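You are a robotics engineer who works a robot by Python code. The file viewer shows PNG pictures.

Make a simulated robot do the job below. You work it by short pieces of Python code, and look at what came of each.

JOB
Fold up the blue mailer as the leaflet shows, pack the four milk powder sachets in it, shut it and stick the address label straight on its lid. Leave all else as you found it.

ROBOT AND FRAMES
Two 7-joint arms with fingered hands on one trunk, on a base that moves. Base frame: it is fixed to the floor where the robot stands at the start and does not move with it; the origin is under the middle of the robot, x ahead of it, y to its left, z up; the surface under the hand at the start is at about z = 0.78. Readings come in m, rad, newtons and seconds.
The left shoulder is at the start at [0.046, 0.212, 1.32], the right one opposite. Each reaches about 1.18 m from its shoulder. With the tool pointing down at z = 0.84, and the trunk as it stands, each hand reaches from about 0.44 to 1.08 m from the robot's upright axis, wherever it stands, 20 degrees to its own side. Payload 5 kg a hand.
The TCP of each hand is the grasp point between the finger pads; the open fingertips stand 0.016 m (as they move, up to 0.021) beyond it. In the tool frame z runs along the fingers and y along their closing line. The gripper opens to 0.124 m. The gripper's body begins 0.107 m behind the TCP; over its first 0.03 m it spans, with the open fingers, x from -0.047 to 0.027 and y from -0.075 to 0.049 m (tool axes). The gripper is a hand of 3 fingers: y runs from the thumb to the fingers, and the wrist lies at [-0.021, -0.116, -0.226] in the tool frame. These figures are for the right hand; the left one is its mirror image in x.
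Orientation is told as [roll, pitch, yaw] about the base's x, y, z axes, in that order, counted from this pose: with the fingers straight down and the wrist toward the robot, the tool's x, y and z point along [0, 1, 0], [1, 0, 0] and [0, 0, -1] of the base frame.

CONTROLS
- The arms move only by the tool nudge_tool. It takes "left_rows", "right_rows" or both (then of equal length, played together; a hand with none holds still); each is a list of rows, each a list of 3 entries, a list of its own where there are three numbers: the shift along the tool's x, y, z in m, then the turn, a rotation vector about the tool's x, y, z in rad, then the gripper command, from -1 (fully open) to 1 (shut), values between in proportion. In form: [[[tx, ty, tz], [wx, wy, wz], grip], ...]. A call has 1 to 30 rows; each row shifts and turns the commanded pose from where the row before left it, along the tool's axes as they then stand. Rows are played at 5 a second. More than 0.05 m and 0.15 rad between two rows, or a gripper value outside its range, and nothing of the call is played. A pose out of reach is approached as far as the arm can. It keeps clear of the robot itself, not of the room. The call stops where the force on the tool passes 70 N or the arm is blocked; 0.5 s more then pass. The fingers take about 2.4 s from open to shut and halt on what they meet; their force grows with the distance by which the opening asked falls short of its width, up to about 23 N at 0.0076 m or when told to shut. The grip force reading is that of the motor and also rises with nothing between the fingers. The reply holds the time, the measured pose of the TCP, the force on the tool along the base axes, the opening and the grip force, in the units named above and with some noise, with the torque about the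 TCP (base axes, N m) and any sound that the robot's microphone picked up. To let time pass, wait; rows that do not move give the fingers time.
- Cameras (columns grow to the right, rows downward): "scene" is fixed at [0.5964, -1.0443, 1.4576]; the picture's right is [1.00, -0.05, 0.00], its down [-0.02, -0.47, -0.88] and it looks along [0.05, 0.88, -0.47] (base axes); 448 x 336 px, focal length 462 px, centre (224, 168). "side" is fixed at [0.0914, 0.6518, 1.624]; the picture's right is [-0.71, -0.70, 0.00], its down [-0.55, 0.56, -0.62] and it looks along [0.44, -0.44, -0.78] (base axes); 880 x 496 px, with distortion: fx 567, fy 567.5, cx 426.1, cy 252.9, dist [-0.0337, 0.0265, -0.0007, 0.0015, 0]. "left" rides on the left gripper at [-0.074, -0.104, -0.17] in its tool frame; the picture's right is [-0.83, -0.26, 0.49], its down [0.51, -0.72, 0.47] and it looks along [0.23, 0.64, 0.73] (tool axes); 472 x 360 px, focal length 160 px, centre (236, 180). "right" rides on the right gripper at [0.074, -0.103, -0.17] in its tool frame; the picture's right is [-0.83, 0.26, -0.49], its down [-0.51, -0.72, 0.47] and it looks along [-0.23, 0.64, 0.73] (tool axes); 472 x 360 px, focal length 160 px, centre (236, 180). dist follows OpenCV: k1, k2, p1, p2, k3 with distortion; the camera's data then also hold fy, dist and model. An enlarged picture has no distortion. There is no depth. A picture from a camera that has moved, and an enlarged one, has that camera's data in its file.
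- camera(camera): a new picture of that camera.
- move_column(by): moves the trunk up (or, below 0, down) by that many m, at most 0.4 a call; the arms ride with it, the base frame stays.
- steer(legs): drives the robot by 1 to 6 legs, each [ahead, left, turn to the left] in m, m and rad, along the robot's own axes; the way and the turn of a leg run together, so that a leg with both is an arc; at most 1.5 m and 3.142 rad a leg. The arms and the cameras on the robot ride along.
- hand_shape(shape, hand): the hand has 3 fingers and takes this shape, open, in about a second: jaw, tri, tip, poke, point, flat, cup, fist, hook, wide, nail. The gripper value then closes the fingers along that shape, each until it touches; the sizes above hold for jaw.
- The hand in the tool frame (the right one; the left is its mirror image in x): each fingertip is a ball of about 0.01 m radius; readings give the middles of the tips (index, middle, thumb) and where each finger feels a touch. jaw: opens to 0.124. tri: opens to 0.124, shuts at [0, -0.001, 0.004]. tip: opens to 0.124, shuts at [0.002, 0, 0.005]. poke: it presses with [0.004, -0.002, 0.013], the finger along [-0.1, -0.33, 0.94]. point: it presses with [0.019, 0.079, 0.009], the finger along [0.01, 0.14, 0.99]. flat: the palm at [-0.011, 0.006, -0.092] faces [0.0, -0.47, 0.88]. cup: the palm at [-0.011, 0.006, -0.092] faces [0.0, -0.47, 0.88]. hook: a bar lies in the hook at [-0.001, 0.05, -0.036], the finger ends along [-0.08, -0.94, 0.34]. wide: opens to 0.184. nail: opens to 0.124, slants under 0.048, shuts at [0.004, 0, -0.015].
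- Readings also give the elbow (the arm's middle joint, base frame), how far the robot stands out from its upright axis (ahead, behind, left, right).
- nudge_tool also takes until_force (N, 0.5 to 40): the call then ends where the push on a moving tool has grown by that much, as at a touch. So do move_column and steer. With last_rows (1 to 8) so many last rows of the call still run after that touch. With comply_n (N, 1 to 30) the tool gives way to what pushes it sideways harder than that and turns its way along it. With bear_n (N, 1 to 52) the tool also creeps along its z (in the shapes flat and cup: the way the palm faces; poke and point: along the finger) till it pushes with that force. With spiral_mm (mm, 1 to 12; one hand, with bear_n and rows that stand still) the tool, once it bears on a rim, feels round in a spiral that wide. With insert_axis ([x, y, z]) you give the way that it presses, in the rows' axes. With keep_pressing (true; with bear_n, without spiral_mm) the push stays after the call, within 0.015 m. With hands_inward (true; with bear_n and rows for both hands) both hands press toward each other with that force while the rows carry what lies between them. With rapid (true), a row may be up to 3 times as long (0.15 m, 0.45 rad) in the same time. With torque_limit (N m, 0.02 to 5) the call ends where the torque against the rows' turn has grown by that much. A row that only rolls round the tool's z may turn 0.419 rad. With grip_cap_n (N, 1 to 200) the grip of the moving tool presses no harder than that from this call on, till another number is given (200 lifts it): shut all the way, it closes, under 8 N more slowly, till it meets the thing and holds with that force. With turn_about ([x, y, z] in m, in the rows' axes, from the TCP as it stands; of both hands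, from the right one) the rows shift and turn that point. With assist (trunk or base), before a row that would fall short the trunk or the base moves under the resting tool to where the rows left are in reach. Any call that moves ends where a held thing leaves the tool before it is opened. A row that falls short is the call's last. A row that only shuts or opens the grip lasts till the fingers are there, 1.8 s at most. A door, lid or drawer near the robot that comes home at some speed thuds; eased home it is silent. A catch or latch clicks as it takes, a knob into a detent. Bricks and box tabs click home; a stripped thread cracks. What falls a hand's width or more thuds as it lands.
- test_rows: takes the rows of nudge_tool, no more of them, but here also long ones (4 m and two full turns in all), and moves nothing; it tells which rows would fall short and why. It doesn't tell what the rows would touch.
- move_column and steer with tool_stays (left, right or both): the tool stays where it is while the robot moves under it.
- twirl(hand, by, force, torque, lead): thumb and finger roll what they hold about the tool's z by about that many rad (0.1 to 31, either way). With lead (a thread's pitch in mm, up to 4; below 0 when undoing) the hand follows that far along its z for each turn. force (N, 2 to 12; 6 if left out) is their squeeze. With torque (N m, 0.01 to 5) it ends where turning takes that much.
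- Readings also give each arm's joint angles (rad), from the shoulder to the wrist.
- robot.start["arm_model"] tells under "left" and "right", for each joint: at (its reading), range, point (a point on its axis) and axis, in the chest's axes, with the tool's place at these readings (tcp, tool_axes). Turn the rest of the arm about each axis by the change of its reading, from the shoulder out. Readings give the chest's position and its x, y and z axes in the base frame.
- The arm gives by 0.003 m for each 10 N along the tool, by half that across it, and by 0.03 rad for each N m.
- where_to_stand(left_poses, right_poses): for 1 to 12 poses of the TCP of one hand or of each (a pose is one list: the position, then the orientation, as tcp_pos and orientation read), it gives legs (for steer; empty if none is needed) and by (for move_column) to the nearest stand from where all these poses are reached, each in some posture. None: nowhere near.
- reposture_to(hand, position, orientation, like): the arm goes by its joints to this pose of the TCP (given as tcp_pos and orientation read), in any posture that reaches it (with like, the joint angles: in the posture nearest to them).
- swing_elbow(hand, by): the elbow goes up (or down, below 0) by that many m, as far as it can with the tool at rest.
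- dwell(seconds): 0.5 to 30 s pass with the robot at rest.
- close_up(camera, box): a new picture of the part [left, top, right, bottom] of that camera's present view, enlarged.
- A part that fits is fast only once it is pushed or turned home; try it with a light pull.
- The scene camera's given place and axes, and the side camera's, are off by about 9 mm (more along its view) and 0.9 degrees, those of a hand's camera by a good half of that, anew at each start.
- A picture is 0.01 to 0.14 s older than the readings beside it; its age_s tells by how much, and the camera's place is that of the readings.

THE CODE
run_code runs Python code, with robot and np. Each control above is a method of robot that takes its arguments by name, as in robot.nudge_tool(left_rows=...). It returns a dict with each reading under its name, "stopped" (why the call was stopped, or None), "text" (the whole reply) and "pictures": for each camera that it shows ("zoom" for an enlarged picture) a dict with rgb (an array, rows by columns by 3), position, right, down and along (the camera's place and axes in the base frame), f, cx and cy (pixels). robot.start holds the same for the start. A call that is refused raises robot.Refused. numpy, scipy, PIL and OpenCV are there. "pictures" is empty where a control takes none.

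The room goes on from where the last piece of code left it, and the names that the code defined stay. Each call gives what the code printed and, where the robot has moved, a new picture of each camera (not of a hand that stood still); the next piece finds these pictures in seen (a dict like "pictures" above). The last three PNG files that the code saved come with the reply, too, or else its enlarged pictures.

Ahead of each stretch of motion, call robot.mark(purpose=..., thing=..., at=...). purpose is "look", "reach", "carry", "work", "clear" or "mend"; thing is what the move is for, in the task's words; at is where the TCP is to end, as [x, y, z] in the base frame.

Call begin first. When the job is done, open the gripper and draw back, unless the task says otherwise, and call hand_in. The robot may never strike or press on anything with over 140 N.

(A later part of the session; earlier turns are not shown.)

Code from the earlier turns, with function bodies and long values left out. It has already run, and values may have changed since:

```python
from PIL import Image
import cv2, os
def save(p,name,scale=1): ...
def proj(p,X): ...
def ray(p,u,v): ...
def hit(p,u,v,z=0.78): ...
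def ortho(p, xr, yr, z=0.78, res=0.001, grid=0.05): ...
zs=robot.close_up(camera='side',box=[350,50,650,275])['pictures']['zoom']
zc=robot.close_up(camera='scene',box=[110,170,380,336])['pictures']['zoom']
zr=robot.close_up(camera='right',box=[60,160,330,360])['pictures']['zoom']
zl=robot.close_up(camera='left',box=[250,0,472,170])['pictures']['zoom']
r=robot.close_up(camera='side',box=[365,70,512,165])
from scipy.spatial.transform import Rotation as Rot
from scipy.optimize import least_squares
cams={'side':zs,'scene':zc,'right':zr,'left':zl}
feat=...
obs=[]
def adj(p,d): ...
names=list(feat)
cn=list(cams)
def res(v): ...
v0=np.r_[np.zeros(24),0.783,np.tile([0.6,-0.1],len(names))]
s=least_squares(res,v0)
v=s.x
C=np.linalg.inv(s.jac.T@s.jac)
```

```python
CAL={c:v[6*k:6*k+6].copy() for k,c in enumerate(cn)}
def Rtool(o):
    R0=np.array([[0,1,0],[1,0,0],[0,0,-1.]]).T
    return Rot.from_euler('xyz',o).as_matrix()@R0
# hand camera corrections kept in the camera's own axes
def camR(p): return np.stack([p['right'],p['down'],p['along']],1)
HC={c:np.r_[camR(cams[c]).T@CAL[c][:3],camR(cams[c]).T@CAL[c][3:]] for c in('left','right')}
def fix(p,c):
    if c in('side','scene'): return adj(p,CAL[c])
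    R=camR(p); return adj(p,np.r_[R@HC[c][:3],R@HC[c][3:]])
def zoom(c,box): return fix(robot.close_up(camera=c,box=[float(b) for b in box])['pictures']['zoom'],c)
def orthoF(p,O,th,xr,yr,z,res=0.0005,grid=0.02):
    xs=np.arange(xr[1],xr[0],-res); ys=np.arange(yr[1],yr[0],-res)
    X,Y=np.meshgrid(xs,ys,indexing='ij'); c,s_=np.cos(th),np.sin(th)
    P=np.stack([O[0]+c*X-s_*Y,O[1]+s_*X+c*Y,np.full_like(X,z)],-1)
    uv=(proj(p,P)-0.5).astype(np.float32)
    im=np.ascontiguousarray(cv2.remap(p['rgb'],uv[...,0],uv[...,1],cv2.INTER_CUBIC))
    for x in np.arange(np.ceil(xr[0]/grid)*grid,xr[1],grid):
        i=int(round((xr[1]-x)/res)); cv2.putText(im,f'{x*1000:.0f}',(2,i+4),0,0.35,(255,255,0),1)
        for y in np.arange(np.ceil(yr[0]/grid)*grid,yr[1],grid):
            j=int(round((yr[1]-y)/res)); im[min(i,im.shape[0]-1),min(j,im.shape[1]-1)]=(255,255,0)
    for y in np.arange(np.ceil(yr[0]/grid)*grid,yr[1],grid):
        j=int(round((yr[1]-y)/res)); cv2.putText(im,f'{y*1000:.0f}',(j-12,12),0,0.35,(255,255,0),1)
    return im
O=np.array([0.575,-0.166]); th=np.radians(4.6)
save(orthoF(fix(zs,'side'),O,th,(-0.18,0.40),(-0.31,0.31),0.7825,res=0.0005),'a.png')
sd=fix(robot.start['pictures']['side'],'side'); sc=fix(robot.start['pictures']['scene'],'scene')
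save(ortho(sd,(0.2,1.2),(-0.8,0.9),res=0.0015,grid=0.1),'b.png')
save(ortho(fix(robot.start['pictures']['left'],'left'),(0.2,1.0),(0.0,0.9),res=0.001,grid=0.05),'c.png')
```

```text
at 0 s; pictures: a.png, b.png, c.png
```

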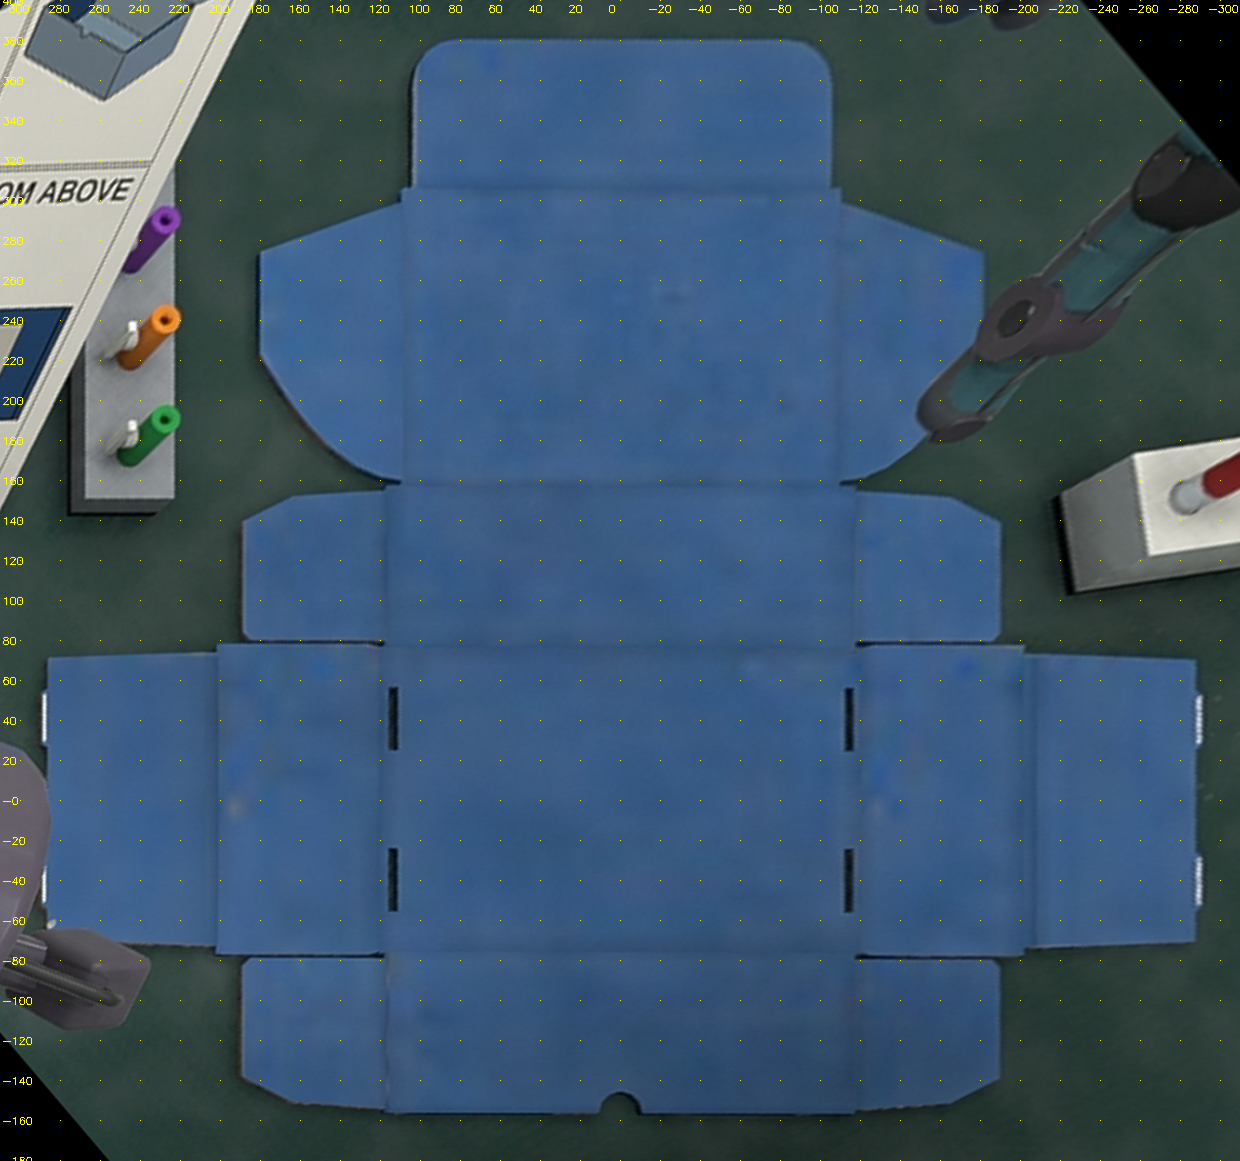

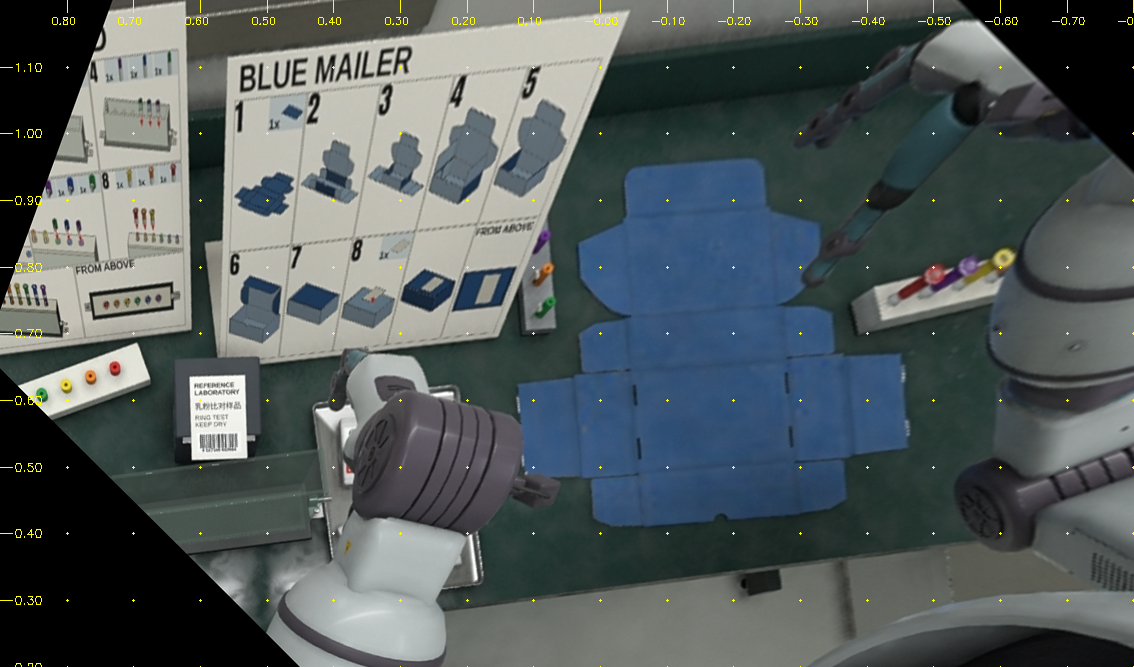

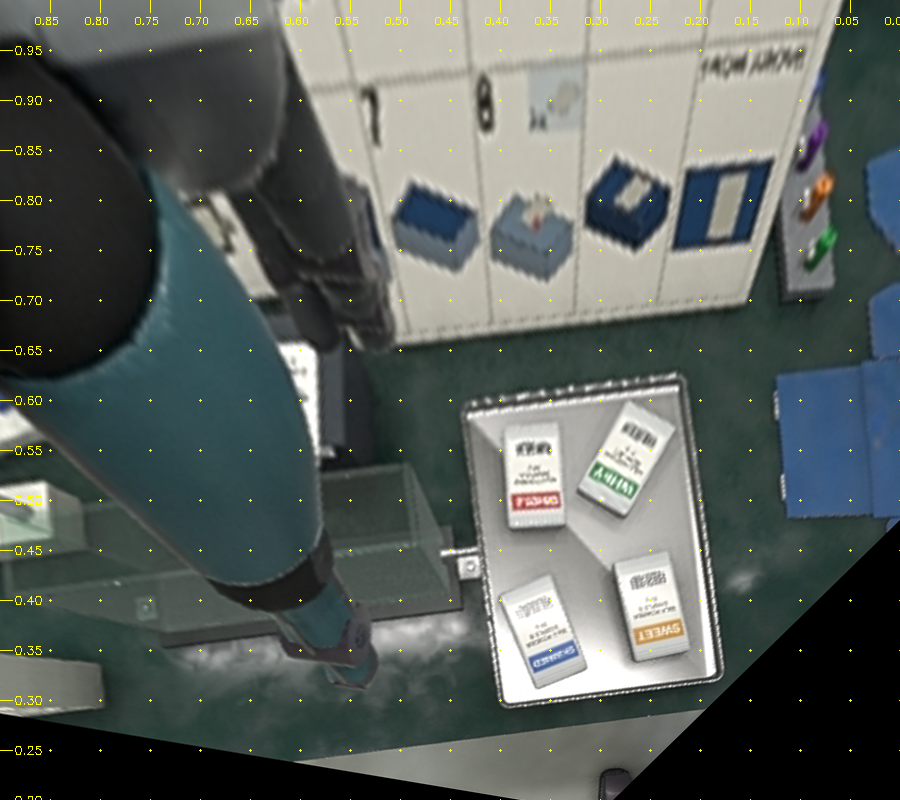

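```python
from scipy.spatial.transform import Slerp
from scipy.interpolate import PchipInterpolator
D=np.radians
R0=np.array([[0,1,0],[1,0,0],[0,0,-1.]]).T
ZT=0.780
BOX={'O':np.array([0.575,-0.1665]),'th':D(4.6)}
def Rz(a): return Rot.from_rotvec([0,0,a]).as_matrix()
def Rx(a): return Rot.from_rotvec([a,0,0]).as_matrix()
def Ry(a): return Rot.from_rotvec([0,a,0]).as_matrix()
def B(u,v_,h):   # box frame in mm -> base frame
    return np.r_[BOX['O'],ZT]+Rz(BOX['th'])@np.array([u,v_,h])/1000
def toB(p): return (Rz(-BOX['th'])@(np.asarray(p)-np.r_[BOX['O'],ZT]))*1000
def RB(yaw=0,pitch=0,roll=0):  # degrees; yaw about z in the box frame, then pitch about the hand's own side axis (+: fingers swing toward the wrist side), roll about its own forward axis
    return Rz(BOX['th']+D(yaw))@Ry(D(pitch))@Rx(D(roll))@R0
def eul(R): return Rot.from_matrix(R@R0.T).as_euler('xyz')
S={'last':robot.start}
GR={'left':-1.,'right':-1.}
def pose(h):
    r=S['last']; return np.array(r[h+'_tcp_pos'],float),Rtool(r[h+'_orientation'])
def g_of(w): return float(np.clip(1-2*w/0.124,-1,1))
def interp(start,wps,v=0.15,w=0.55,ease=True,n=None):
    # start,wps: (p,R,g); smooth curve through the waypoints, one pose a row
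    P=[start]+list(wps)
    d=[max(np.linalg.norm(b[0]-a[0])/v,Rot.from_matrix(a[1].T@b[1]).magnitude()/w,abs(b[2]-a[2])*1.2,1e-3) for a,b in zip(P,P[1:])]
    t=np.r_[0,np.cumsum(d)]; T=t[-1]
    if n is None: n=max(1,int(np.ceil(T*5))+(2 if ease else 0))
    if ease and n>4:
        sp=np.ones(n); sp[0]=sp[-1]=0.35; sp[1]=sp[-2]=0.75
    else: sp=np.ones(n)
    ts=np.clip(np.cumsum(sp)/sp.sum()*T,0,T)
    pos=PchipInterpolator(t,np.array([a[0] for a in P]))(ts) if len(P)>2 else np.array([P[0][0]+(P[1][0]-P[0][0])*x/T for x in ts])
    rot=Slerp(t,Rot.from_matrix(np.array([a[1] for a in P])))(ts).as_matrix()
    g=np.interp(ts,t,[a[2] for a in P])
    return list(zip(pos,rot,g))
def rows_of(start,poses):
    p,R=start[:2]; out=[]
    for q,Q,g in poses:
        out.append([(R.T@(q-p)).tolist(),Rot.from_matrix(R.T@Q).as_rotvec().tolist(),float(np.clip(g,-1,1))]); p,R=q,Q
    return out
def cur(h): p,R=pose(h); return (p,R,GR[h])
def tips(h,r=None):
    r=r or S['last']; p=np.array(r[h+'_tcp_pos']); R=Rtool(r[h+'_orientation'])
    return np.array(r[h+'_fingertips'])@R.T+p
def show(r,hs=('left','right')):
    S['last']=r
    print('t',r['clock'],'stopped:',r['stopped'])
    for h in hs:
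        print(' ',h,'box',toB(r[h+'_tcp_pos']).round(1),'ori',np.degrees(r[h+'_orientation']).round(1),'F',r[h+'_ft_force'],'w',r[h+'_width'],'gf',r[h+'_finger_force'],'tips',[toB(t).round(0).tolist() for t in tips(h)])
    ex={k:v_ for k,v_ in r.items() if k not in robot.start and k!='pictures'}
    if ex: print('  ',ex)
def test(h,wps,start=None):
    st=cur(h); rows=rows_of(st,wps)
    r=robot.test_rows(**{h+'_rows':rows}); print(h,r['text'])
test('right',[(B(-135,-45,60),RB(0),0),(B(-135,-45,10),RB(0),0),(B(-40,-45,80),RB(0),0),(B(100,-170,120),RB(90),0),(B(120,-170,10),RB(90),0),(B(0,-270,10),RB(90),0),(B(0,-100,170),RB(90),0),(B(0,-100,20),RB(90),0)])
test('left',[(B(0,100,200),RB(-60),0),(B(20,50,15),RB(-70,-20),0),(B(20,50,15),RB(-90,-20),0),(B(0,270,10),RB(-90),0),(B(0,100,170),RB(-90),0),(B(0,100,20),RB(-90),0)])
print(RB(0,20)[:,2], RB(0,0,20)[:,2])
```

```text
right every row is in reach
right fingertips at the last pose, as now bent (base frame): [[0.568, -0.196, 0.796], [0.593, -0.193, 0.795], [0.588, -0.338, 0.798]]
left left hand would fall short: row 1, 5, 6 (row 1: joint 4 at its end (1 is at the shoulder); short by 0.53 m and 0.925 rad; another posture of the arm reaches the last pose; with assist the robot looks for a place from which the rows are in reach)
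left fingertips at the last pose, as now bent (base frame): [[0.564, -0.139, 0.798], [0.588, -0.137, 0.797], [0.561, 0.005, 0.799]]
[-0.34091845 -0.02742965 -0.93969262] [-0.02742965  0.34091845 -0.93969262]
at 0 s; pictures: scene, side
```

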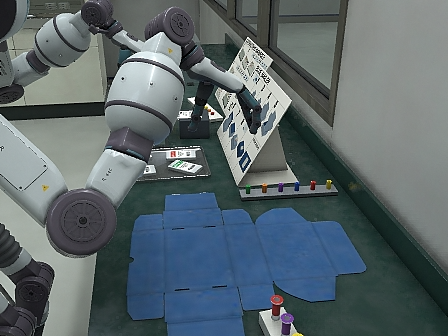

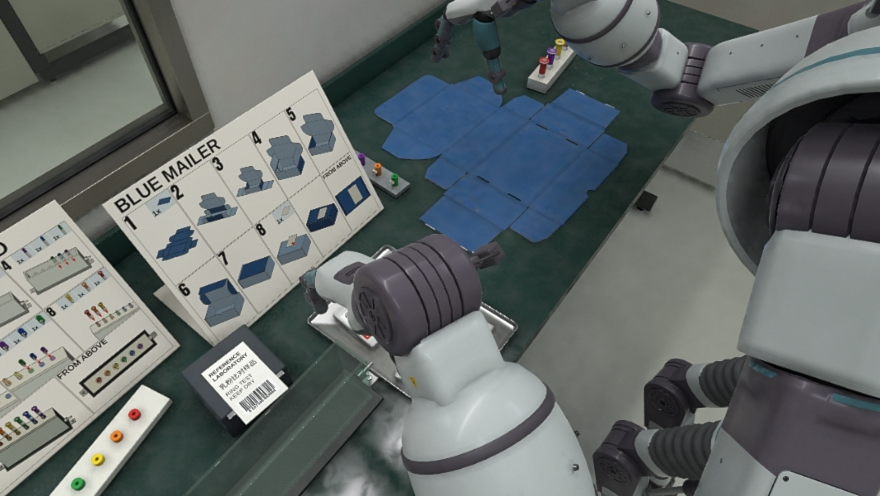

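```python
AM=robot.start['arm_model']
def chest(r=None):
    r=r or S['last']; return np.array(r['chest position']),np.array(r['chest axes']).T
def fk(h,q,ch=None):
    m=AM[h]; R=np.eye(3); t=np.zeros(3); pts=[];ax=[]
    for i in range(7):
        a=np.array(m['axis'][i]); a/=np.linalg.norm(a); p=np.array(m['point'][i])
        pts.append(R@p+t); ax.append(R@a)
        Ri=Rot.from_rotvec(a*(q[i]-m['at'][i])).as_matrix()
        t=t+R@(p-Ri@p); R=R@Ri
    cp,cR=ch or chest()
    return cp+cR@(R@np.array(m['tcp'])+t), cR@R@np.array(m['tool_axes']).T, np.array(pts)@cR.T+cp, np.array(ax)@cR.T
for h in('left','right'):
    p,R,pts,ax=fk(h,robot.start[h+'_joint angles']); print(h,p.round(4),R.round(3).tolist(),pts.round(3).tolist())
RG=np.array(AM['left']['range'])
def ik(h,p,R,q0,ch=None,it=60):
    q=np.array(q0,float)
    for _ in range(it):
        pp,RR,pts,ax=fk(h,q,ch)
        e=np.r_[p-pp,0.3*Rot.from_matrix(R@RR.T).as_rotvec()]
        if np.linalg.norm(e)<2e-4: break
        J=np.vstack([np.cross(ax,pp-pts).T,0.3*ax.T])
        free=np.ones(7,bool)
        for k in range(3):
            Jf=J*free; dq=Jf.T@np.linalg.solve(Jf@Jf.T+1e-4*np.eye(6),e)
            bad=((q<=RG[:,0]+1e-6)&(dq<0))|((q>=RG[:,1]-1e-6)&(dq>0))
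            if not bad.any(): break
            free&=~bad
        q=np.clip(q+dq*min(1,0.3/(np.abs(dq).max()+1e-9)),RG[:,0],RG[:,1])
    return q,np.linalg.norm(e)
def iktrack(h,poses,q0=None,ch=None):
    q=np.array(S['last'][h+'_joint angles']) if q0 is None else q0; out=[]
    for p,R,*_ in poses:
        q,e=ik(h,p,R,q,ch); out.append((q,e))
    return out
def chain(h,wps):
    st=cur(h); q=np.array(S['last'][h+'_joint angles'])
    for w_ in wps:
        o=iktrack(h,interp(st,[w_],v=0.25,w=0.7,ease=False),q); q=o[-1][0]; st=w_
        print(h,toB(w_[0]).round(0),'q',q.round(2),'maxerr %.3f'%max(e for _,e in o),'elbow',fk(h,q)[2][3].round(2),'wrist',fk(h,q)[2][5].round(2))
chain('right',[(B(-135,-45,60),RB(0),0),(B(-135,-45,10),RB(0),0),(B(-40,-45,80),RB(0),0),(B(100,-170,120),RB(90),0),(B(120,-170,10),RB(90),0),(B(0,-270,10),RB(90),0),(B(0,-100,170),RB(90),0),(B(0,-100,20),RB(90),0),(B(360,0,10),RB(0),0),(B(50,0,300),RB(0),0)])
chain('left',[(B(0,400,170),RB(-20),0),(B(20,100,100),RB(-60),0),(B(20,50,15),RB(-70,-20),0),(B(20,50,15),RB(-90,-20),0),(B(0,270,10),RB(-90),0),(B(0,100,170),RB(-90),0),(B(0,100,20),RB(-90),0)])
```

```text
left [0.391  0.4564 1.0141] [[-0.001, 1.0, -0.001], [1.0, 0.001, -0.0], [-0.0, -0.001, -1.0]] [[0.046, 0.128, 1.319], [0.046, 0.212, 1.319], [-0.004, 0.304, 1.221], [-0.088, 0.538, 0.994], [0.04, 0.538, 1.064], [0.275, 0.478, 1.24], [0.309, 0.478, 1.196]]
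right [ 0.6452 -0.0129  1.0493] [[0.001, 1.0, -0.001], [1.0, -0.001, 0.0], [0.0, -0.001, -1.0]] [[0.046, -0.128, 1.319], [0.046, -0.212, 1.319], [0.137, -0.258, 1.219], [0.376, -0.343, 0.997], [0.447, -0.243, 1.076], [0.53, -0.034, 1.275], [0.563, -0.034, 1.231]]
right [-135.  -45.   60.] q [ 0.25  0.98 -0.51  2.44  0.26 -1.28  0.92] maxerr 0.000 elbow [ 0.06 -0.6   1.04] wrist [ 0.33 -0.25  1.07]
right [-135.  -45.   10.] q [ 0.21  0.95 -0.55  2.36  0.18 -1.19  0.92] maxerr 0.000 elbow [ 0.04 -0.59  1.02] wrist [ 0.33 -0.25  1.02]
right [-40. -45.  80.] q [ 0.49  0.87 -0.54  2.29  0.39 -1.35  0.8 ] maxerr 0.000 elbow [ 0.13 -0.56  1.01] wrist [ 0.43 -0.25  1.09]
right [ 100. -170.  120.] q [ 1.09  0.86 -0.72  1.45  1.68 -1.49 -1.3 ] maxerr 0.000 elbow [ 0.29 -0.56  1.1 ] wrist [ 0.72 -0.44  1.13]
right [ 120. -170.   10.] q [ 1.05  0.76 -0.77  1.24  1.63 -1.41 -1.47] maxerr 0.000 elbow [ 0.31 -0.52  1.06] wrist [ 0.74 -0.44  1.02]
right [  -0. -270.   10.] q [ 0.82  1.03 -0.67  1.45  1.77 -1.37 -1.56] maxerr 0.000 elbow [ 0.2  -0.61  1.1 ] wrist [ 0.63 -0.55  1.02]
right [   0. -100.  170.] q [ 0.97  1.   -0.68  1.86  1.71 -1.4  -1.04] maxerr 0.000 elbow [ 0.24 -0.6   1.12] wrist [ 0.61 -0.38  1.18]
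right [   0. -100.   20.] q [ 0.84  0.93 -0.75  1.7   1.61 -1.26 -1.22] maxerr 0.000 elbow [ 0.22 -0.58  1.06] wrist [ 0.61 -0.38  1.03]
right [360.  -0.  10.] q [ 1.17  0.31 -0.76  1.05  0.47 -1.    0.42] maxerr 0.000 elbow [ 0.41 -0.33  1.03] wrist [ 0.82 -0.17  1.02]
right [ 50.  -0. 300.] q [ 1.04  0.69 -0.56  2.24  0.67 -1.8   0.78] maxerr 0.000 elbow [ 0.32 -0.5   1.05] wrist [ 0.51 -0.19  1.31]
left [ -0. 400. 170.] q [ 0.46  0.72 -0.2   2.35  0.63 -1.53  0.39] maxerr 0.000 elbow [0.13 0.52 0.96] wrist [0.44 0.28 1.18]
left [ 20. 100. 100.] q [ 0.8   0.35 -0.73  1.99  0.67 -1.41 -0.03] maxerr 0.000 elbow [0.28 0.35 0.93] wrist [0.54 0.04 1.11]
left [20. 50. 15.] q [ 0.65  0.38 -0.74  1.83  0.88 -0.87 -0.44] maxerr 0.000 elbow [0.22 0.36 0.9 ] wrist [0.53 0.06 0.97]
left [20. 50. 15.] q [ 0.81  0.41 -0.83  1.68  1.32 -0.97 -0.86] maxerr 0.000 elbow [0.28 0.38 0.93] wrist [0.6  0.07 0.97]
left [  0. 270.  10.] q [ 0.8   0.75 -0.81  1.88  1.28 -1.16 -0.77] maxerr 0.000 elbow [0.24 0.52 1.  ] wrist [0.57 0.22 1.02]
left [ -0. 100. 170.] q [ 1.07  0.46 -0.88  1.95  1.18 -1.4  -0.37] maxerr 0.000 elbow [0.36 0.4  1.01] wrist [0.58 0.05 1.18]
left [ -0. 100.  20.] q [ 0.92  0.46 -0.95  1.8   1.08 -1.21 -0.55] maxerr 0.000 elbow [0.31 0.4  0.97] wrist [0.58 0.05 1.03]
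at 0 s; pictures: none, as the robot has not moved
```

```python
robot.mark(purpose='reach',thing='blue mailer',at=B(-135,-65,50).tolist())
r=robot.hand_shape(shape='nail',hand='right'); show(r)
r=robot.hand_shape(shape='nail',hand='left'); show(r); print(r['text'])
def plan(wl=None,wr=None,v=0.2,w=0.6,ease=True,n=None):
    W={h:x for h,x in(('left',wl),('right',wr)) if x}
    if n is None: n=max(len(interp(cur(h),x,v,w,ease)) for h,x in W.items())
    return {h:interp(cur(h),x,v,w,ease,n) for h,x in W.items()}
def play(P,dry=False,quiet=False,**kw):
    rows={h+'_rows':rows_of(cur(h),x) for h,x in P.items()}
    for k,x in rows.items():
        a=max(np.linalg.norm(r_[0]) for r_ in x); b=max(np.linalg.norm(r_[1]) for r_ in x)
        assert a<0.05 and b<0.15,(k,a,b)
    n=len(next(iter(rows.values())))
    if dry:
        print('rows',n,robot.test_rows(**{k:x[:30] for k,x in rows.items()})['text'].split('\n')[0:2]); return
    for i in range(0,n,30):
        r=robot.nudge_tool(**{k:x[i:i+30] for k,x in rows.items()},**kw)
        for h in P: GR[h]=P[h][min(i+29,n-1)][2]
        S['last']=r
        if r['stopped']: break
    if not quiet: show(r,tuple(P))
    return r
def go(wl=None,wr=None,v=0.2,w=0.6,ease=True,n=None,dry=False,**kw): return play(plan(wl,wr,v,w,ease,n),dry,**kw)
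wl=[(B(-40,420,170),RB(-25),g_of(0.1)),(B(0,180,120),RB(-60),g_of(0.07)),(B(0,65,45),RB(-80),g_of(0.05))]
wr=[(B(-30,-30,170),RB(0),g_of(0.08)),(B(-140,-65,50),RB(0),g_of(0.04))]
go(wl,wr,dry=True)
```

```text
t 0.9 stopped: None
  left box [-132.7  635.2  234.1] ori [0.1 0.1 0. ] F [-0.9, -0.1, -0.1] w 0.1236 gf 0.0 tips [[-63.0, 621.0, 230.0], [-61.0, 646.0, 229.0], [-204.0, 641.0, 233.0]]
  right box [ 82.3 148.2 269.1] ori [-0.1 -0.1 -0.1] F [-0.3, -0.4, -0.4] w 0.1191 gf 0.0 tips [[149.0, 144.0, 266.0], [77.0, 136.0, 320.0], [11.0, 153.0, 267.0]]
t 1.8 stopped: None
  left box [-132.7  635.2  234.1] ori [0.1 0.1 0. ] F [0.0, -0.4, 0.0] w 0.119 gf 0.1 tips [[-65.0, 630.0, 230.0], [-135.0, 649.0, 286.0], [-204.0, 641.0, 233.0]]
  right box [ 82.4 148.1 269.1] ori [-0.1 -0.1 -0.1] F [0.7, 0.6, -0.4] w 0.1191 gf 0.1 tips [[150.0, 143.0, 265.0], [77.0, 136.0, 325.0], [11.0, 153.0, 267.0]]
clock: 1.8
left_tcp_pos: [0.3918, 0.456, 1.0141]
left_orientation: [0.001, 0.001, 0.0]
left_ft_force: [0.0, -0.4, 0.0]
left_wrist_torque: [-0.04, 0.0, 0.02]
left_width: 0.119
left_finger_force: 0.1
left_shape: nail
left_fingertips: [[0.0007, 0.0677, 0.004], [0.0135, -0.0037, -0.0514], [0.0003, -0.072, 0.0014]]
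left_joint angles: [-0.141, 0.698, 0.75, 2.499, 0.96, -1.567, 0.204]
left_elbow: [-0.0895, 0.5384, 0.9944]
right_tcp_pos: [0.6453, -0.0123, 1.0491]
right_orientation: [-0.001, -0.001, -0.001]
right_ft_force: [0.7, 0.6, -0.4]
right_wrist_torque: [0.01, 0.0, 0.01]
right_width: 0.1191
right_finger_force: 0.1
right_shape: nail
right_fingertips: [[0.0006, 0.0673, 0.0041], [-0.0123, -0.0041, -0.0557], [-0.0008, -0.0717, 0.002]]
right_joint angles: [1.063, 0.326, -0.712, 2.11, 0.33, -1.946, 0.845]
right_elbow: [0.3761, -0.3443, 0.9987]
trunk travel left (down, up): [-0.506, 0.058]
robot x, y, heading: [-0.0039, -0.0013, 0.002]
stands out: [0.725, 0.26, 0.63, 0.43]
chest position: [0.0268, -0.0001, 1.3258]
chest axes: [[0.9476, 0.0, -0.3195], [0.0, 1.0, 0.0], [0.3195, 0.0, 0.9476]]
rows 18 ['every row is in reach', 'left fingertips at the last pose, as now bent (base frame): [[0.587, -0.167, 0.823], [0.581, -0.095, 0.878], [0.552, -0.032, 0.824]]']
at 2 s; pictures: scene, right, left, side
```

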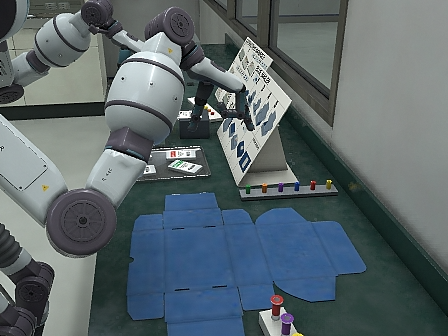

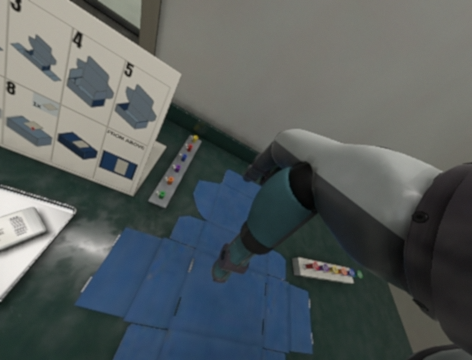

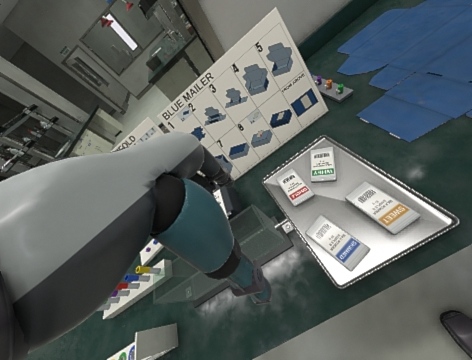

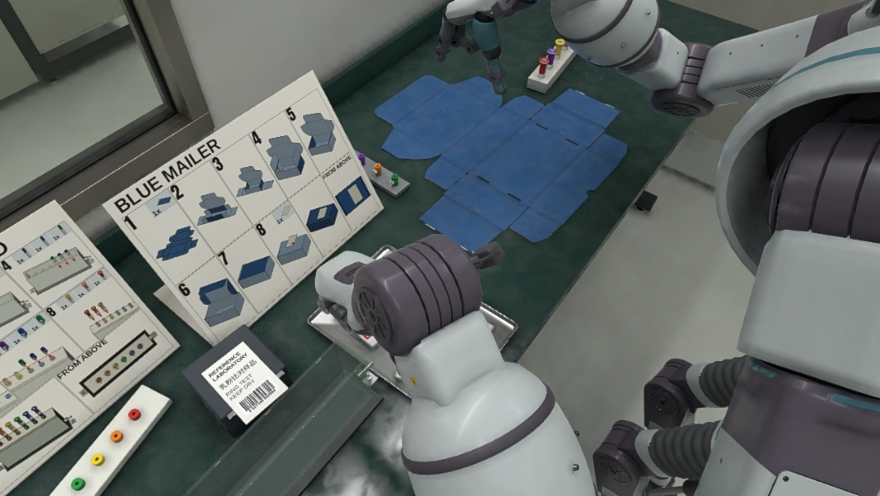

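```python
robot.mark(purpose='reach',thing='blue mailer',at=B(-140,-65,35).tolist())
wl=[(B(-40,420,170),RB(-25),g_of(0.1)),(B(0,180,110),RB(-60),g_of(0.07)),(B(0,60,35),RB(-80),g_of(0.055))]
wr=[(B(-30,-30,170),RB(0),g_of(0.08)),(B(-145,-65,35),RB(0),g_of(0.035))]
r=go(wl,wr); print(r['text'])
def around(c,P,half,asp=None):
    p=fix(robot.camera(camera=c)['pictures'][c],c); u,v_=proj(p,P); H,W=p['rgb'].shape[:2]
    hw=half; hh=half*H/W
    u=np.clip(u,hw,W-hw); v_=np.clip(v_,hh,H-hh)
    return zoom(c,[u-hw,v_-hh,u+hw,v_+hh])
def mark_pts(p,pts,col=(255,0,0),scale=1,rad=None):
    im=np.array(Image.fromarray(p['rgb']).resize((int(p['rgb'].shape[1]*scale),int(p['rgb'].shape[0]*scale)),Image.LANCZOS))
    for X in pts:
        u,v_=proj(p,X)*scale; cv2.circle(im,(int(u),int(v_)),2,col,-1)
        if rad: cv2.circle(im,(int(u),int(v_)),int(rad*p['f']*scale/((X-p['position'])@p['along'])),col,1)
    return im
alltips=lambda: list(tips('left'))+list(tips('right'))
z1=around('scene',pose('right')[0],38); save(mark_pts(z1,alltips(),scale=2,rad=0.01),'a.png')
z2=around('side',pose('right')[0],75); save(mark_pts(z2,alltips(),scale=1.2,rad=0.01),'b.png')
z3=around('right',pose('right')[0],60); save(mark_pts(z3,alltips(),scale=2,rad=0.01),'c.png')
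```

```text
t 5.9 stopped: None
  left box [ 0.  60.1 36.4] ori [  0.    0.1 -75.2] F [-0.8, 0.9, 0.6] w 0.0563 gf 0.1 tips [[5.0, 24.0, 45.0], [12.0, 67.0, 95.0], [-8.0, 97.0, 44.0]]
  right box [-146.9  -65.1   34.8] ori [-0.1  0.1  4.4] F [0.2, -0.6, -0.2] w 0.0353 gf 0.1 tips [[-121.0, -62.0, 50.0], [-151.0, -78.0, 91.0], [-176.0, -61.0, 52.0]]
   {"left joints allow a turn about the tool's z of": [3.142, -2.443], "right joints allow a turn about the tool's z of": [1.396, -4.363]}
clock: 5.9
left_tcp_pos: [0.5702, -0.1066, 0.8164]
left_orientation: [0.0, 0.002, -1.312]
left_ft_force: [-0.8, 0.9, 0.6]
left_wrist_torque: [0.01, -0.02, 0.02]
left_width: 0.0563
left_finger_force: 0.1
left_shape: nail
left_fingertips: [[-0.0019, 0.0361, -0.009], [0.0125, -0.0044, -0.0583], [-0.0014, -0.0376, -0.0078]]
left_joint angles: [0.791, 0.293, -0.778, 1.827, 0.82, -1.34, -0.41]
left_elbow: [0.2778, 0.3218, 0.915]
right_tcp_pos: [0.4338, -0.2432, 0.8148]
right_orientation: [-0.001, 0.002, 0.076]
right_ft_force: [0.2, -0.6, -0.2]
right_wrist_torque: [0.01, -0.01, -0.01]
right_width: 0.0353
right_finger_force: 0.1
right_shape: nail
right_fingertips: [[0.0032, 0.0257, -0.0148], [-0.0132, -0.0041, -0.0566], [0.004, -0.0291, -0.0174]]
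right_joint angles: [0.08, 0.92, -0.361, 2.412, 0.243, -1.213, 0.815]
right_elbow: [0.0069, -0.5863, 1.0238]
left joints allow a turn about the tool's z of: [3.142, -2.443]
right joints allow a turn about the tool's z of: [1.396, -4.363]
trunk travel left (down, up): [-0.506, 0.058]
robot x, y, heading: [-0.0039, -0.0013, 0.002]
stands out: [0.626, 0.26, 0.412, 0.679]
chest position: [0.0267, -0.0002, 1.3261]
chest axes: [[0.9479, 0.0001, -0.3186], [-0.0001, 1.0, 0.0], [0.3186, 0.0, 0.9479]]
at 6 s; pictures: scene, right, left, side, a.png, b.png, c.png
```

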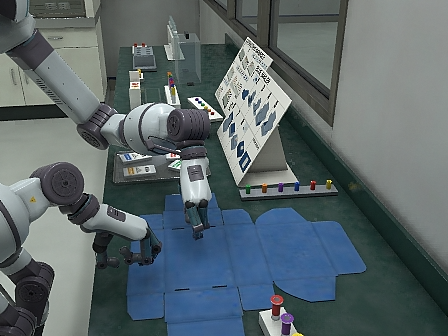

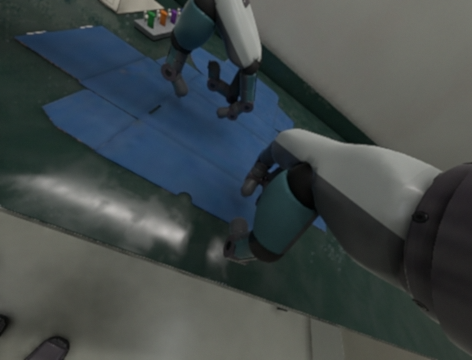

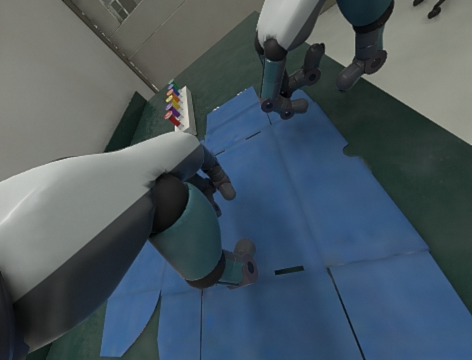

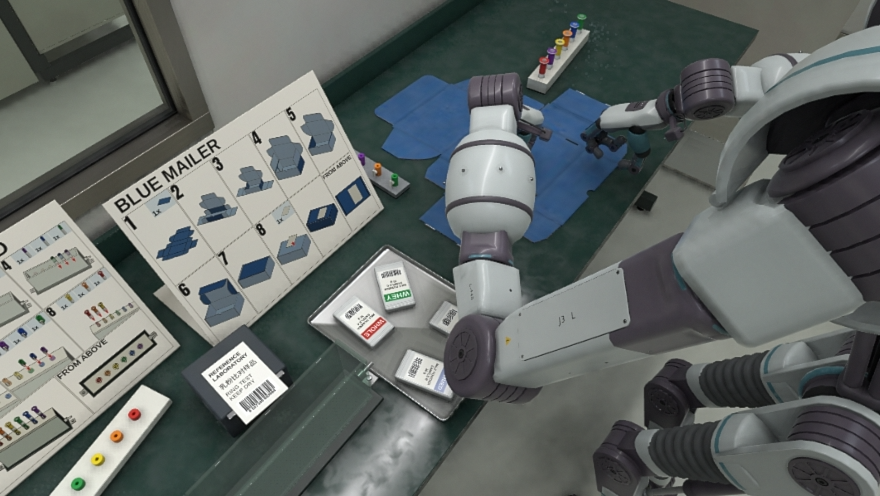

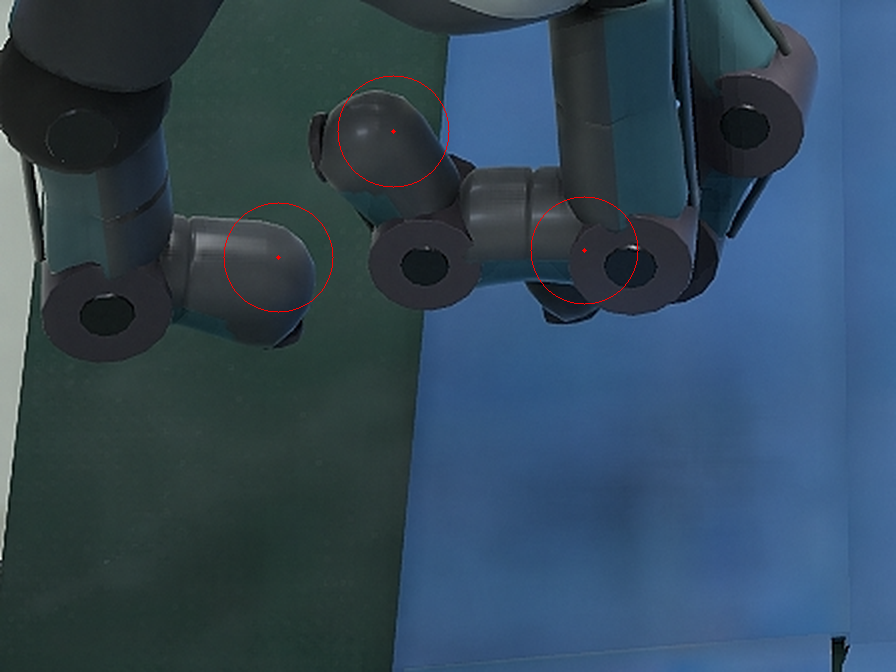

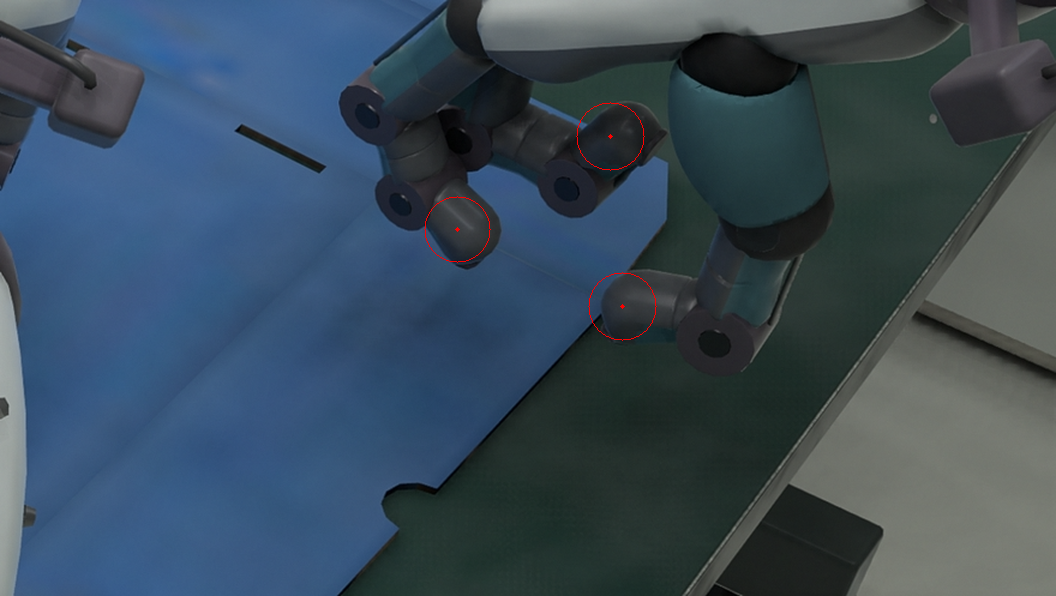

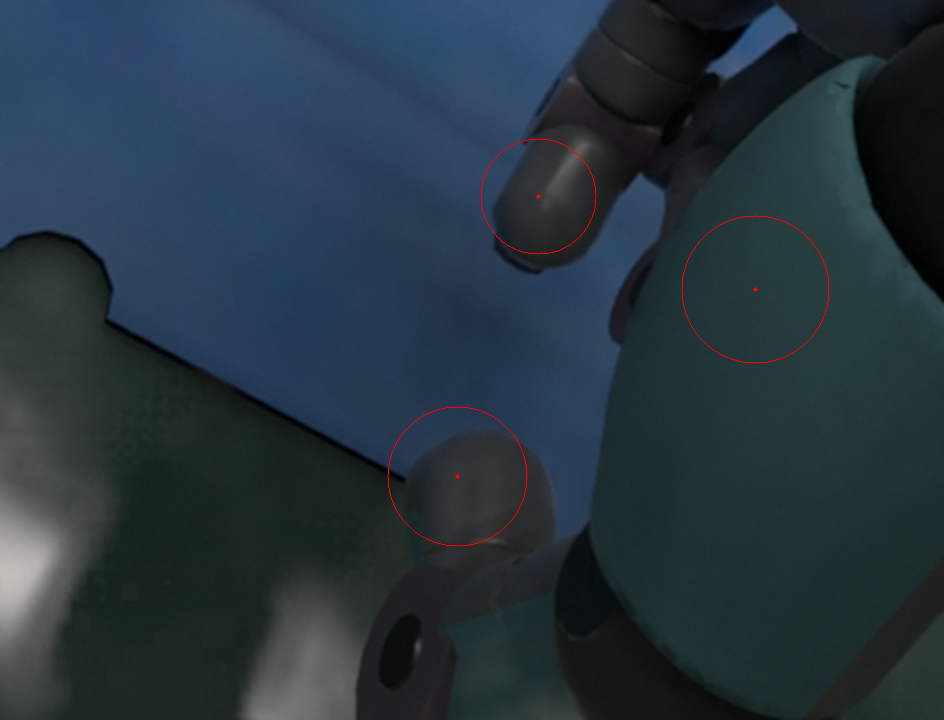

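```python
z4=around('left',tips('right')[2]*0.5+tips('right')[0]*0.5,60); save(mark_pts(z4,alltips(),scale=2,rad=0.01),'a.png')
z5=around('right',tips('left')[2]*0.5+tips('left')[0]*0.5,55); save(mark_pts(z5,alltips(),scale=2,rad=0.01),'b.png')
def tri(obs):
    A=np.zeros((3,3));b=np.zeros(3)
    for p,(u,v_) in obs:
        d=ray(p,u,v_); M=np.eye(3)-np.outer(d,d); A+=M; b+=M@p['position']
    X=np.linalg.solve(A,b); return X,[float(np.linalg.norm(np.cross(X-p['position'],ray(p,*uv))))*1000 for p,uv in obs]
for name,a,b in[('thumb ball',(258/2,280/2),(634/1.2,305/1.2)),('thumb IP',(107/2,314/2),(714/1.2,343/1.2)),('mid ball',(375/2,143/2),(618/1.2,135/1.2)),('mid DIP',(424/2,265/2),(566/1.2,188/1.2))]:
    X,e=tri([(z1,a),(z2,b)]); print(name,toB(X).round(1),np.round(e,1))
```

```text
thumb ball [-178.6  -65.2   51. ] [0.8 0.8]
thumb IP [-204.4  -68.6   48.7] [1.7 1.7]
mid ball [-153.1  -80.6   91.1] [0.9 0.9]
mid DIP [-145.1  -81.7   65. ] [2.7 2.7]
at 6 s; pictures: a.png, b.png
```

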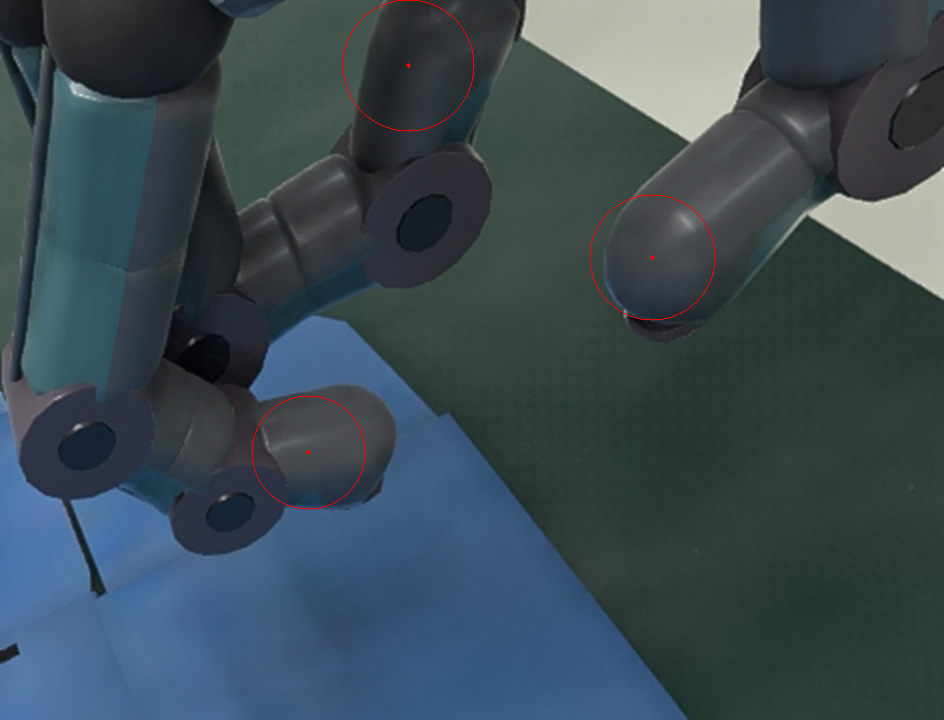

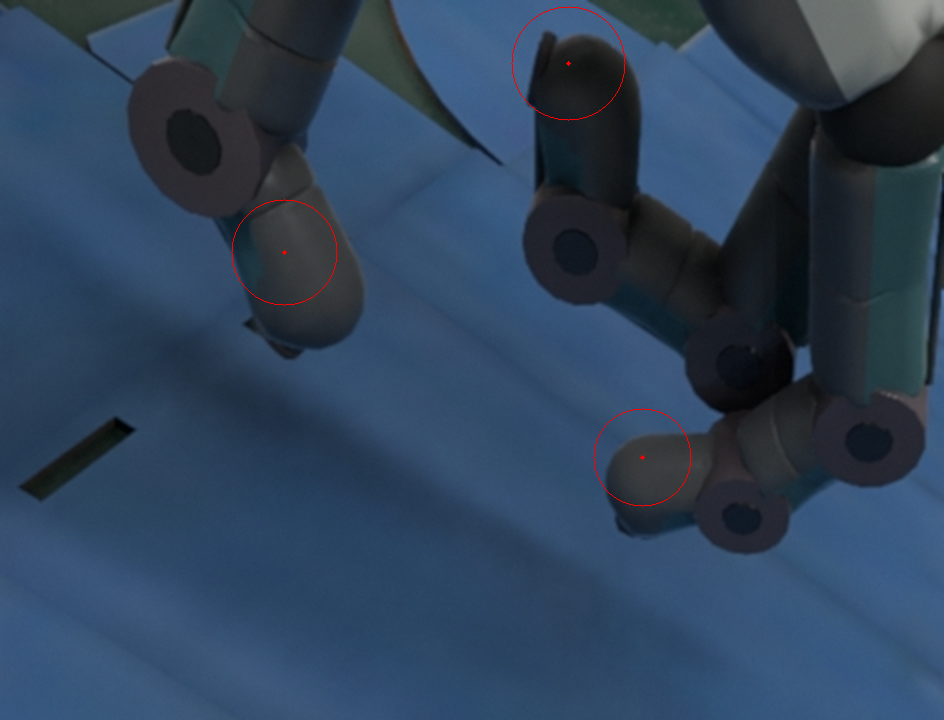

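```python
def tipT(h,i): return np.array(S['last'][h+'_fingertips'][i])
def at_tip(X,R,t,g): return (np.asarray(X)-R@t,R,g)
def still(h,n): return [[[0,0,0],[0,0,0],GR[h]]]*n
TH=tipT('right',2); gN=GR['right']
Rf=RB(0,-8)
robot.mark(purpose='reach',thing='blue mailer',at=at_tip(B(-173,-62,13),Rf,TH,gN)[0].tolist())
r=go([(B(0,55,10),RB(-80),GR['left'])],[at_tip(B(-173,-62,19),Rf,TH,gN)],v=0.08)
r=robot.nudge_tool(left_rows=still('left',5),bear_n=12,keep_pressing=True); show(r)
r=go(None,[at_tip(B(-173,-62,8),Rf,TH,gN)],v=0.012,ease=False,until_force=2.0); print(r['text'])
```

```text
t 7.2 stopped: None
  left box [-0.8 54.  10. ] ori [  0.    0.1 -75.7] F [0.2, -0.3, -0.8] w 0.0549 gf 0.0 tips [[3.0, 18.0, 18.0], [12.0, 60.0, 68.0], [-9.0, 92.0, 20.0]]
  right box [-141.9  -67.4    6. ] ori [ 0.  -7.8  4.9] F [-0.2, -0.2, -0.3] w 0.0357 gf 0.0 tips [[-117.0, -63.0, 25.0], [-154.0, -81.0, 62.0], [-172.0, -64.0, 19.0]]
   {"left joints allow a turn about the tool's z of": [3.142, -2.269], "right joints allow a turn about the tool's z of": [1.745, -4.887]}
t 8.3 stopped: None
  left box [ 0.3 53.2  5.2] ori [  0.1  -0.2 -75.6] F [-0.9, 1.9, 11.2] w 0.0546 gf 0.1 tips [[5.0, 17.0, 14.0], [13.0, 59.0, 63.0], [-8.0, 92.0, 16.0]]
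  right box [-141.3  -65.1    6. ] ori [ 0.  -7.8  4.9] F [-0.1, -0.3, -1.2] w 0.0357 gf 0.0 tips [[-116.0, -61.0, 25.0], [-153.0, -78.0, 62.0], [-172.0, -62.0, 19.0]]
   {'left_mean force': [-0.37, 1.27, 7.94], 'left_still pressing with': 12, 'left_touch': [[-0.0072, 0.034, 0.0015], None, [0.0026, -0.0343, 0.0022]], 'right_mean force': [0.15, 0.15, 0.2], "left joints allow a turn about the tool's z of": [3.142, -2.269]}
t 10.1 stopped: stopped in row 5 (right hand): the force on the tool changed by as much as was asked; the commanded pose now lies on the row's line, as far along as the tool got
  right box [-141.8  -66.3   -2.2] ori [ 0.  -7.8  4.9] F [0.6, -0.8, 1.4] w 0.0351 gf 0.1 tips [[-116.0, -62.0, 17.0], [-153.0, -80.0, 53.0], [-172.0, -63.0, 11.0]]
   {'left_still pressing with': 12, 'left_touch': [[-0.0062, 0.0337, 0.0021], None, [0.0029, -0.0343, 0.0017]], 'right_touch': [None, None, [0.0029, -0.03, -0.0069]], "right joints allow a turn about the tool's z of": [1.745, -4.887], 'stopped in row 5 (right hand)': "the force on the tool changed by as much as was asked; the commanded pose now lies on the row's line, as far along as the tool got"}
clock: 10.1
left_tcp_pos: [0.5708, -0.1133, 0.7855]
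left_orientation: [0.004, -0.002, -1.322]
left_ft_force: [-1.0, 1.9, 10.5]
left_still pressing with: 12
left_wrist_torque: [0.04, 0.02, -0.08]
left_width: 0.0547
left_finger_force: 0.0
left_shape: nail
left_fingertips: [[-0.0019, 0.0361, -0.0084], [0.0135, -0.0038, -0.0576], [-0.0021, -0.038, -0.0109]]
left_touch: [[-0.0062, 0.0337, 0.0021], -, [0.0029, -0.0343, 0.0017]]
left_joint angles: [0.77, 0.286, -0.796, 1.777, 0.812, -1.281, -0.456]
left_elbow: [0.2671, 0.3234, 0.9111]
right_tcp_pos: [0.439, -0.244, 0.7778]
right_orientation: [0.0, -0.137, 0.086]
right_ft_force: [0.6, -0.8, 1.4]
right_wrist_torque: [0.02, 0.0, 0.0]
right_width: 0.0351
right_finger_force: 0.1
right_shape: nail
right_fingertips: [[0.004, 0.0277, -0.0152], [-0.0132, -0.0041, -0.0566], [0.0034, -0.0284, -0.0174]]
right_touch: [-, -, [0.0029, -0.03, -0.0069]]
right_joint angles: [-0.038, 0.878, -0.353, 2.349, 0.026, -0.997, 0.853]
right_elbow: [-0.0328, -0.5725, 1.013]
right joints allow a turn about the tool's z of: [1.745, -4.887]
trunk travel left (down, up): [-0.506, 0.058]
robot x, y, heading: [-0.0039, -0.0013, 0.002]
stands out: [0.626, 0.26, 0.408, 0.666]
chest position: [0.0264, 0.0003, 1.3259]
chest axes: [[0.9477, -0.0001, -0.3191], [0.0, 1.0, -0.0004], [0.3191, 0.0004, 0.9477]]
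stopped in row 5 (right hand): the force on the tool changed by as much as was asked; the commanded pose now lies on the row's line, as far along as the tool got
at 10 s; pictures: scene, right, left, side
```

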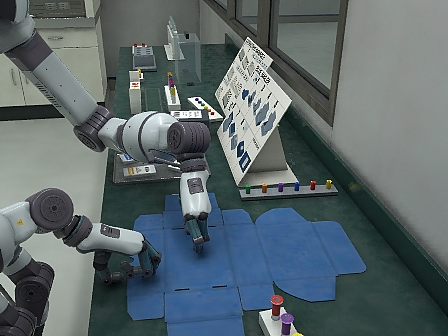

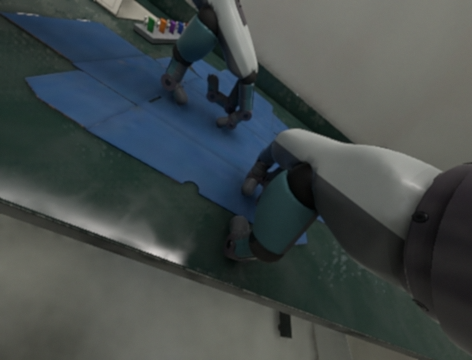

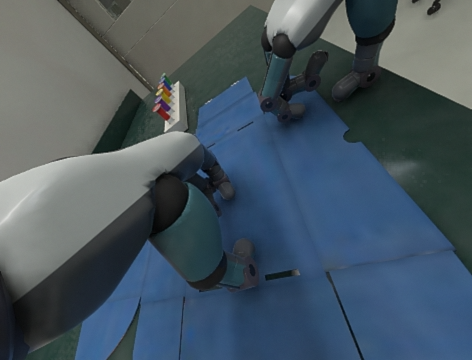

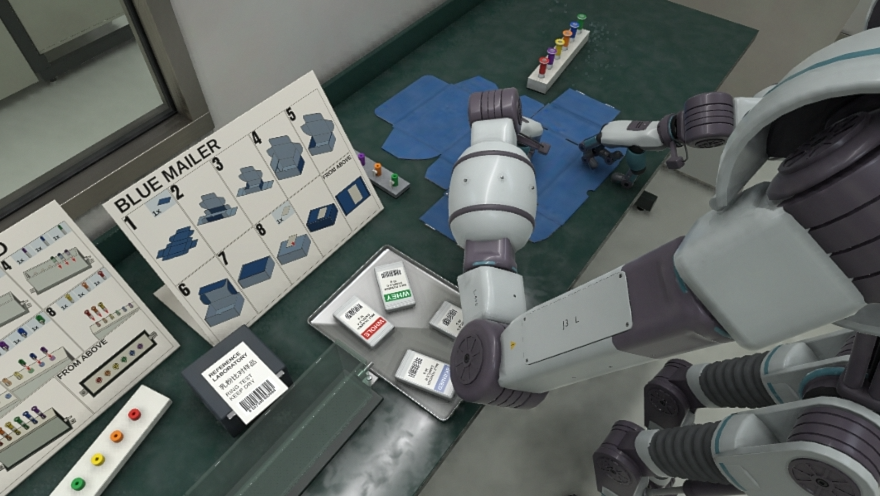

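```python
def show(r,hs=('left','right')):
    S['last']=r
    print('t',r['clock'],'stopped:',r['stopped'])
    for h in hs:
        T=tips(h)
        print(' ',h,'box',toB(r[h+'_tcp_pos']).round(1),'ori',np.degrees(r[h+'_orientation']).round(1),'F(box)',(Rz(-BOX['th'])@r[h+'_ft_force']).round(1),'w',r[h+'_width'],'gf',r[h+'_finger_force'],'idx',toB(T[0]).round(1),'thumb',toB(T[2]).round(1))
        if h+'_touch' in r:
            p,R=pose(h); print('    touch',[None if t is None else toB(p+R@np.array(t)).round(1).tolist() for t in r[h+'_touch']])
    ex={k:v_ for k,v_ in r.items() if k not in robot.start and k!='pictures' and 'allow' not in k and 'touch' not in k and not k.startswith('stopped')}
    if ex: print('  ',ex)
robot.mark(purpose='work',thing='front wall of the mailer',at=(pose('right')[0]+B(13,0,0)-B(0,0,0)).tolist())
p,R=pose('right')
try:
    r=go(None,[(p+B(13,0,0)-B(0,0,0),R,gN)],n=7,ease=False,bear_n=3,until_force=4)
except robot.Refused as e: print(e)
z4=around('left',tips('right')[2],35); save(z4,'a.png',2)
z1=around('scene',tips('right')[2],38); save(z1,'b.png',2)
```

```text
t 11.8 stopped: stopped in row 7 (right hand): the force on the tool changed by as much as was asked; the commanded pose now lies on the row's line, as far along as the tool got
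  right box [-134.6  -65.8   -1.4] ori [ 0.  -7.8  4.9] F(box) [ 1.  -0.5  1.5] w 0.0351 gf 0.1 idx [-109.3  -61.7   17.4] thumb [-165.1  -62.6   12. ]
    touch [None, None, [-164.4, -63.0, 0.9]]
   {'left_still pressing with': 12}
at 12 s; pictures: scene, right, side, a.png, b.png
```

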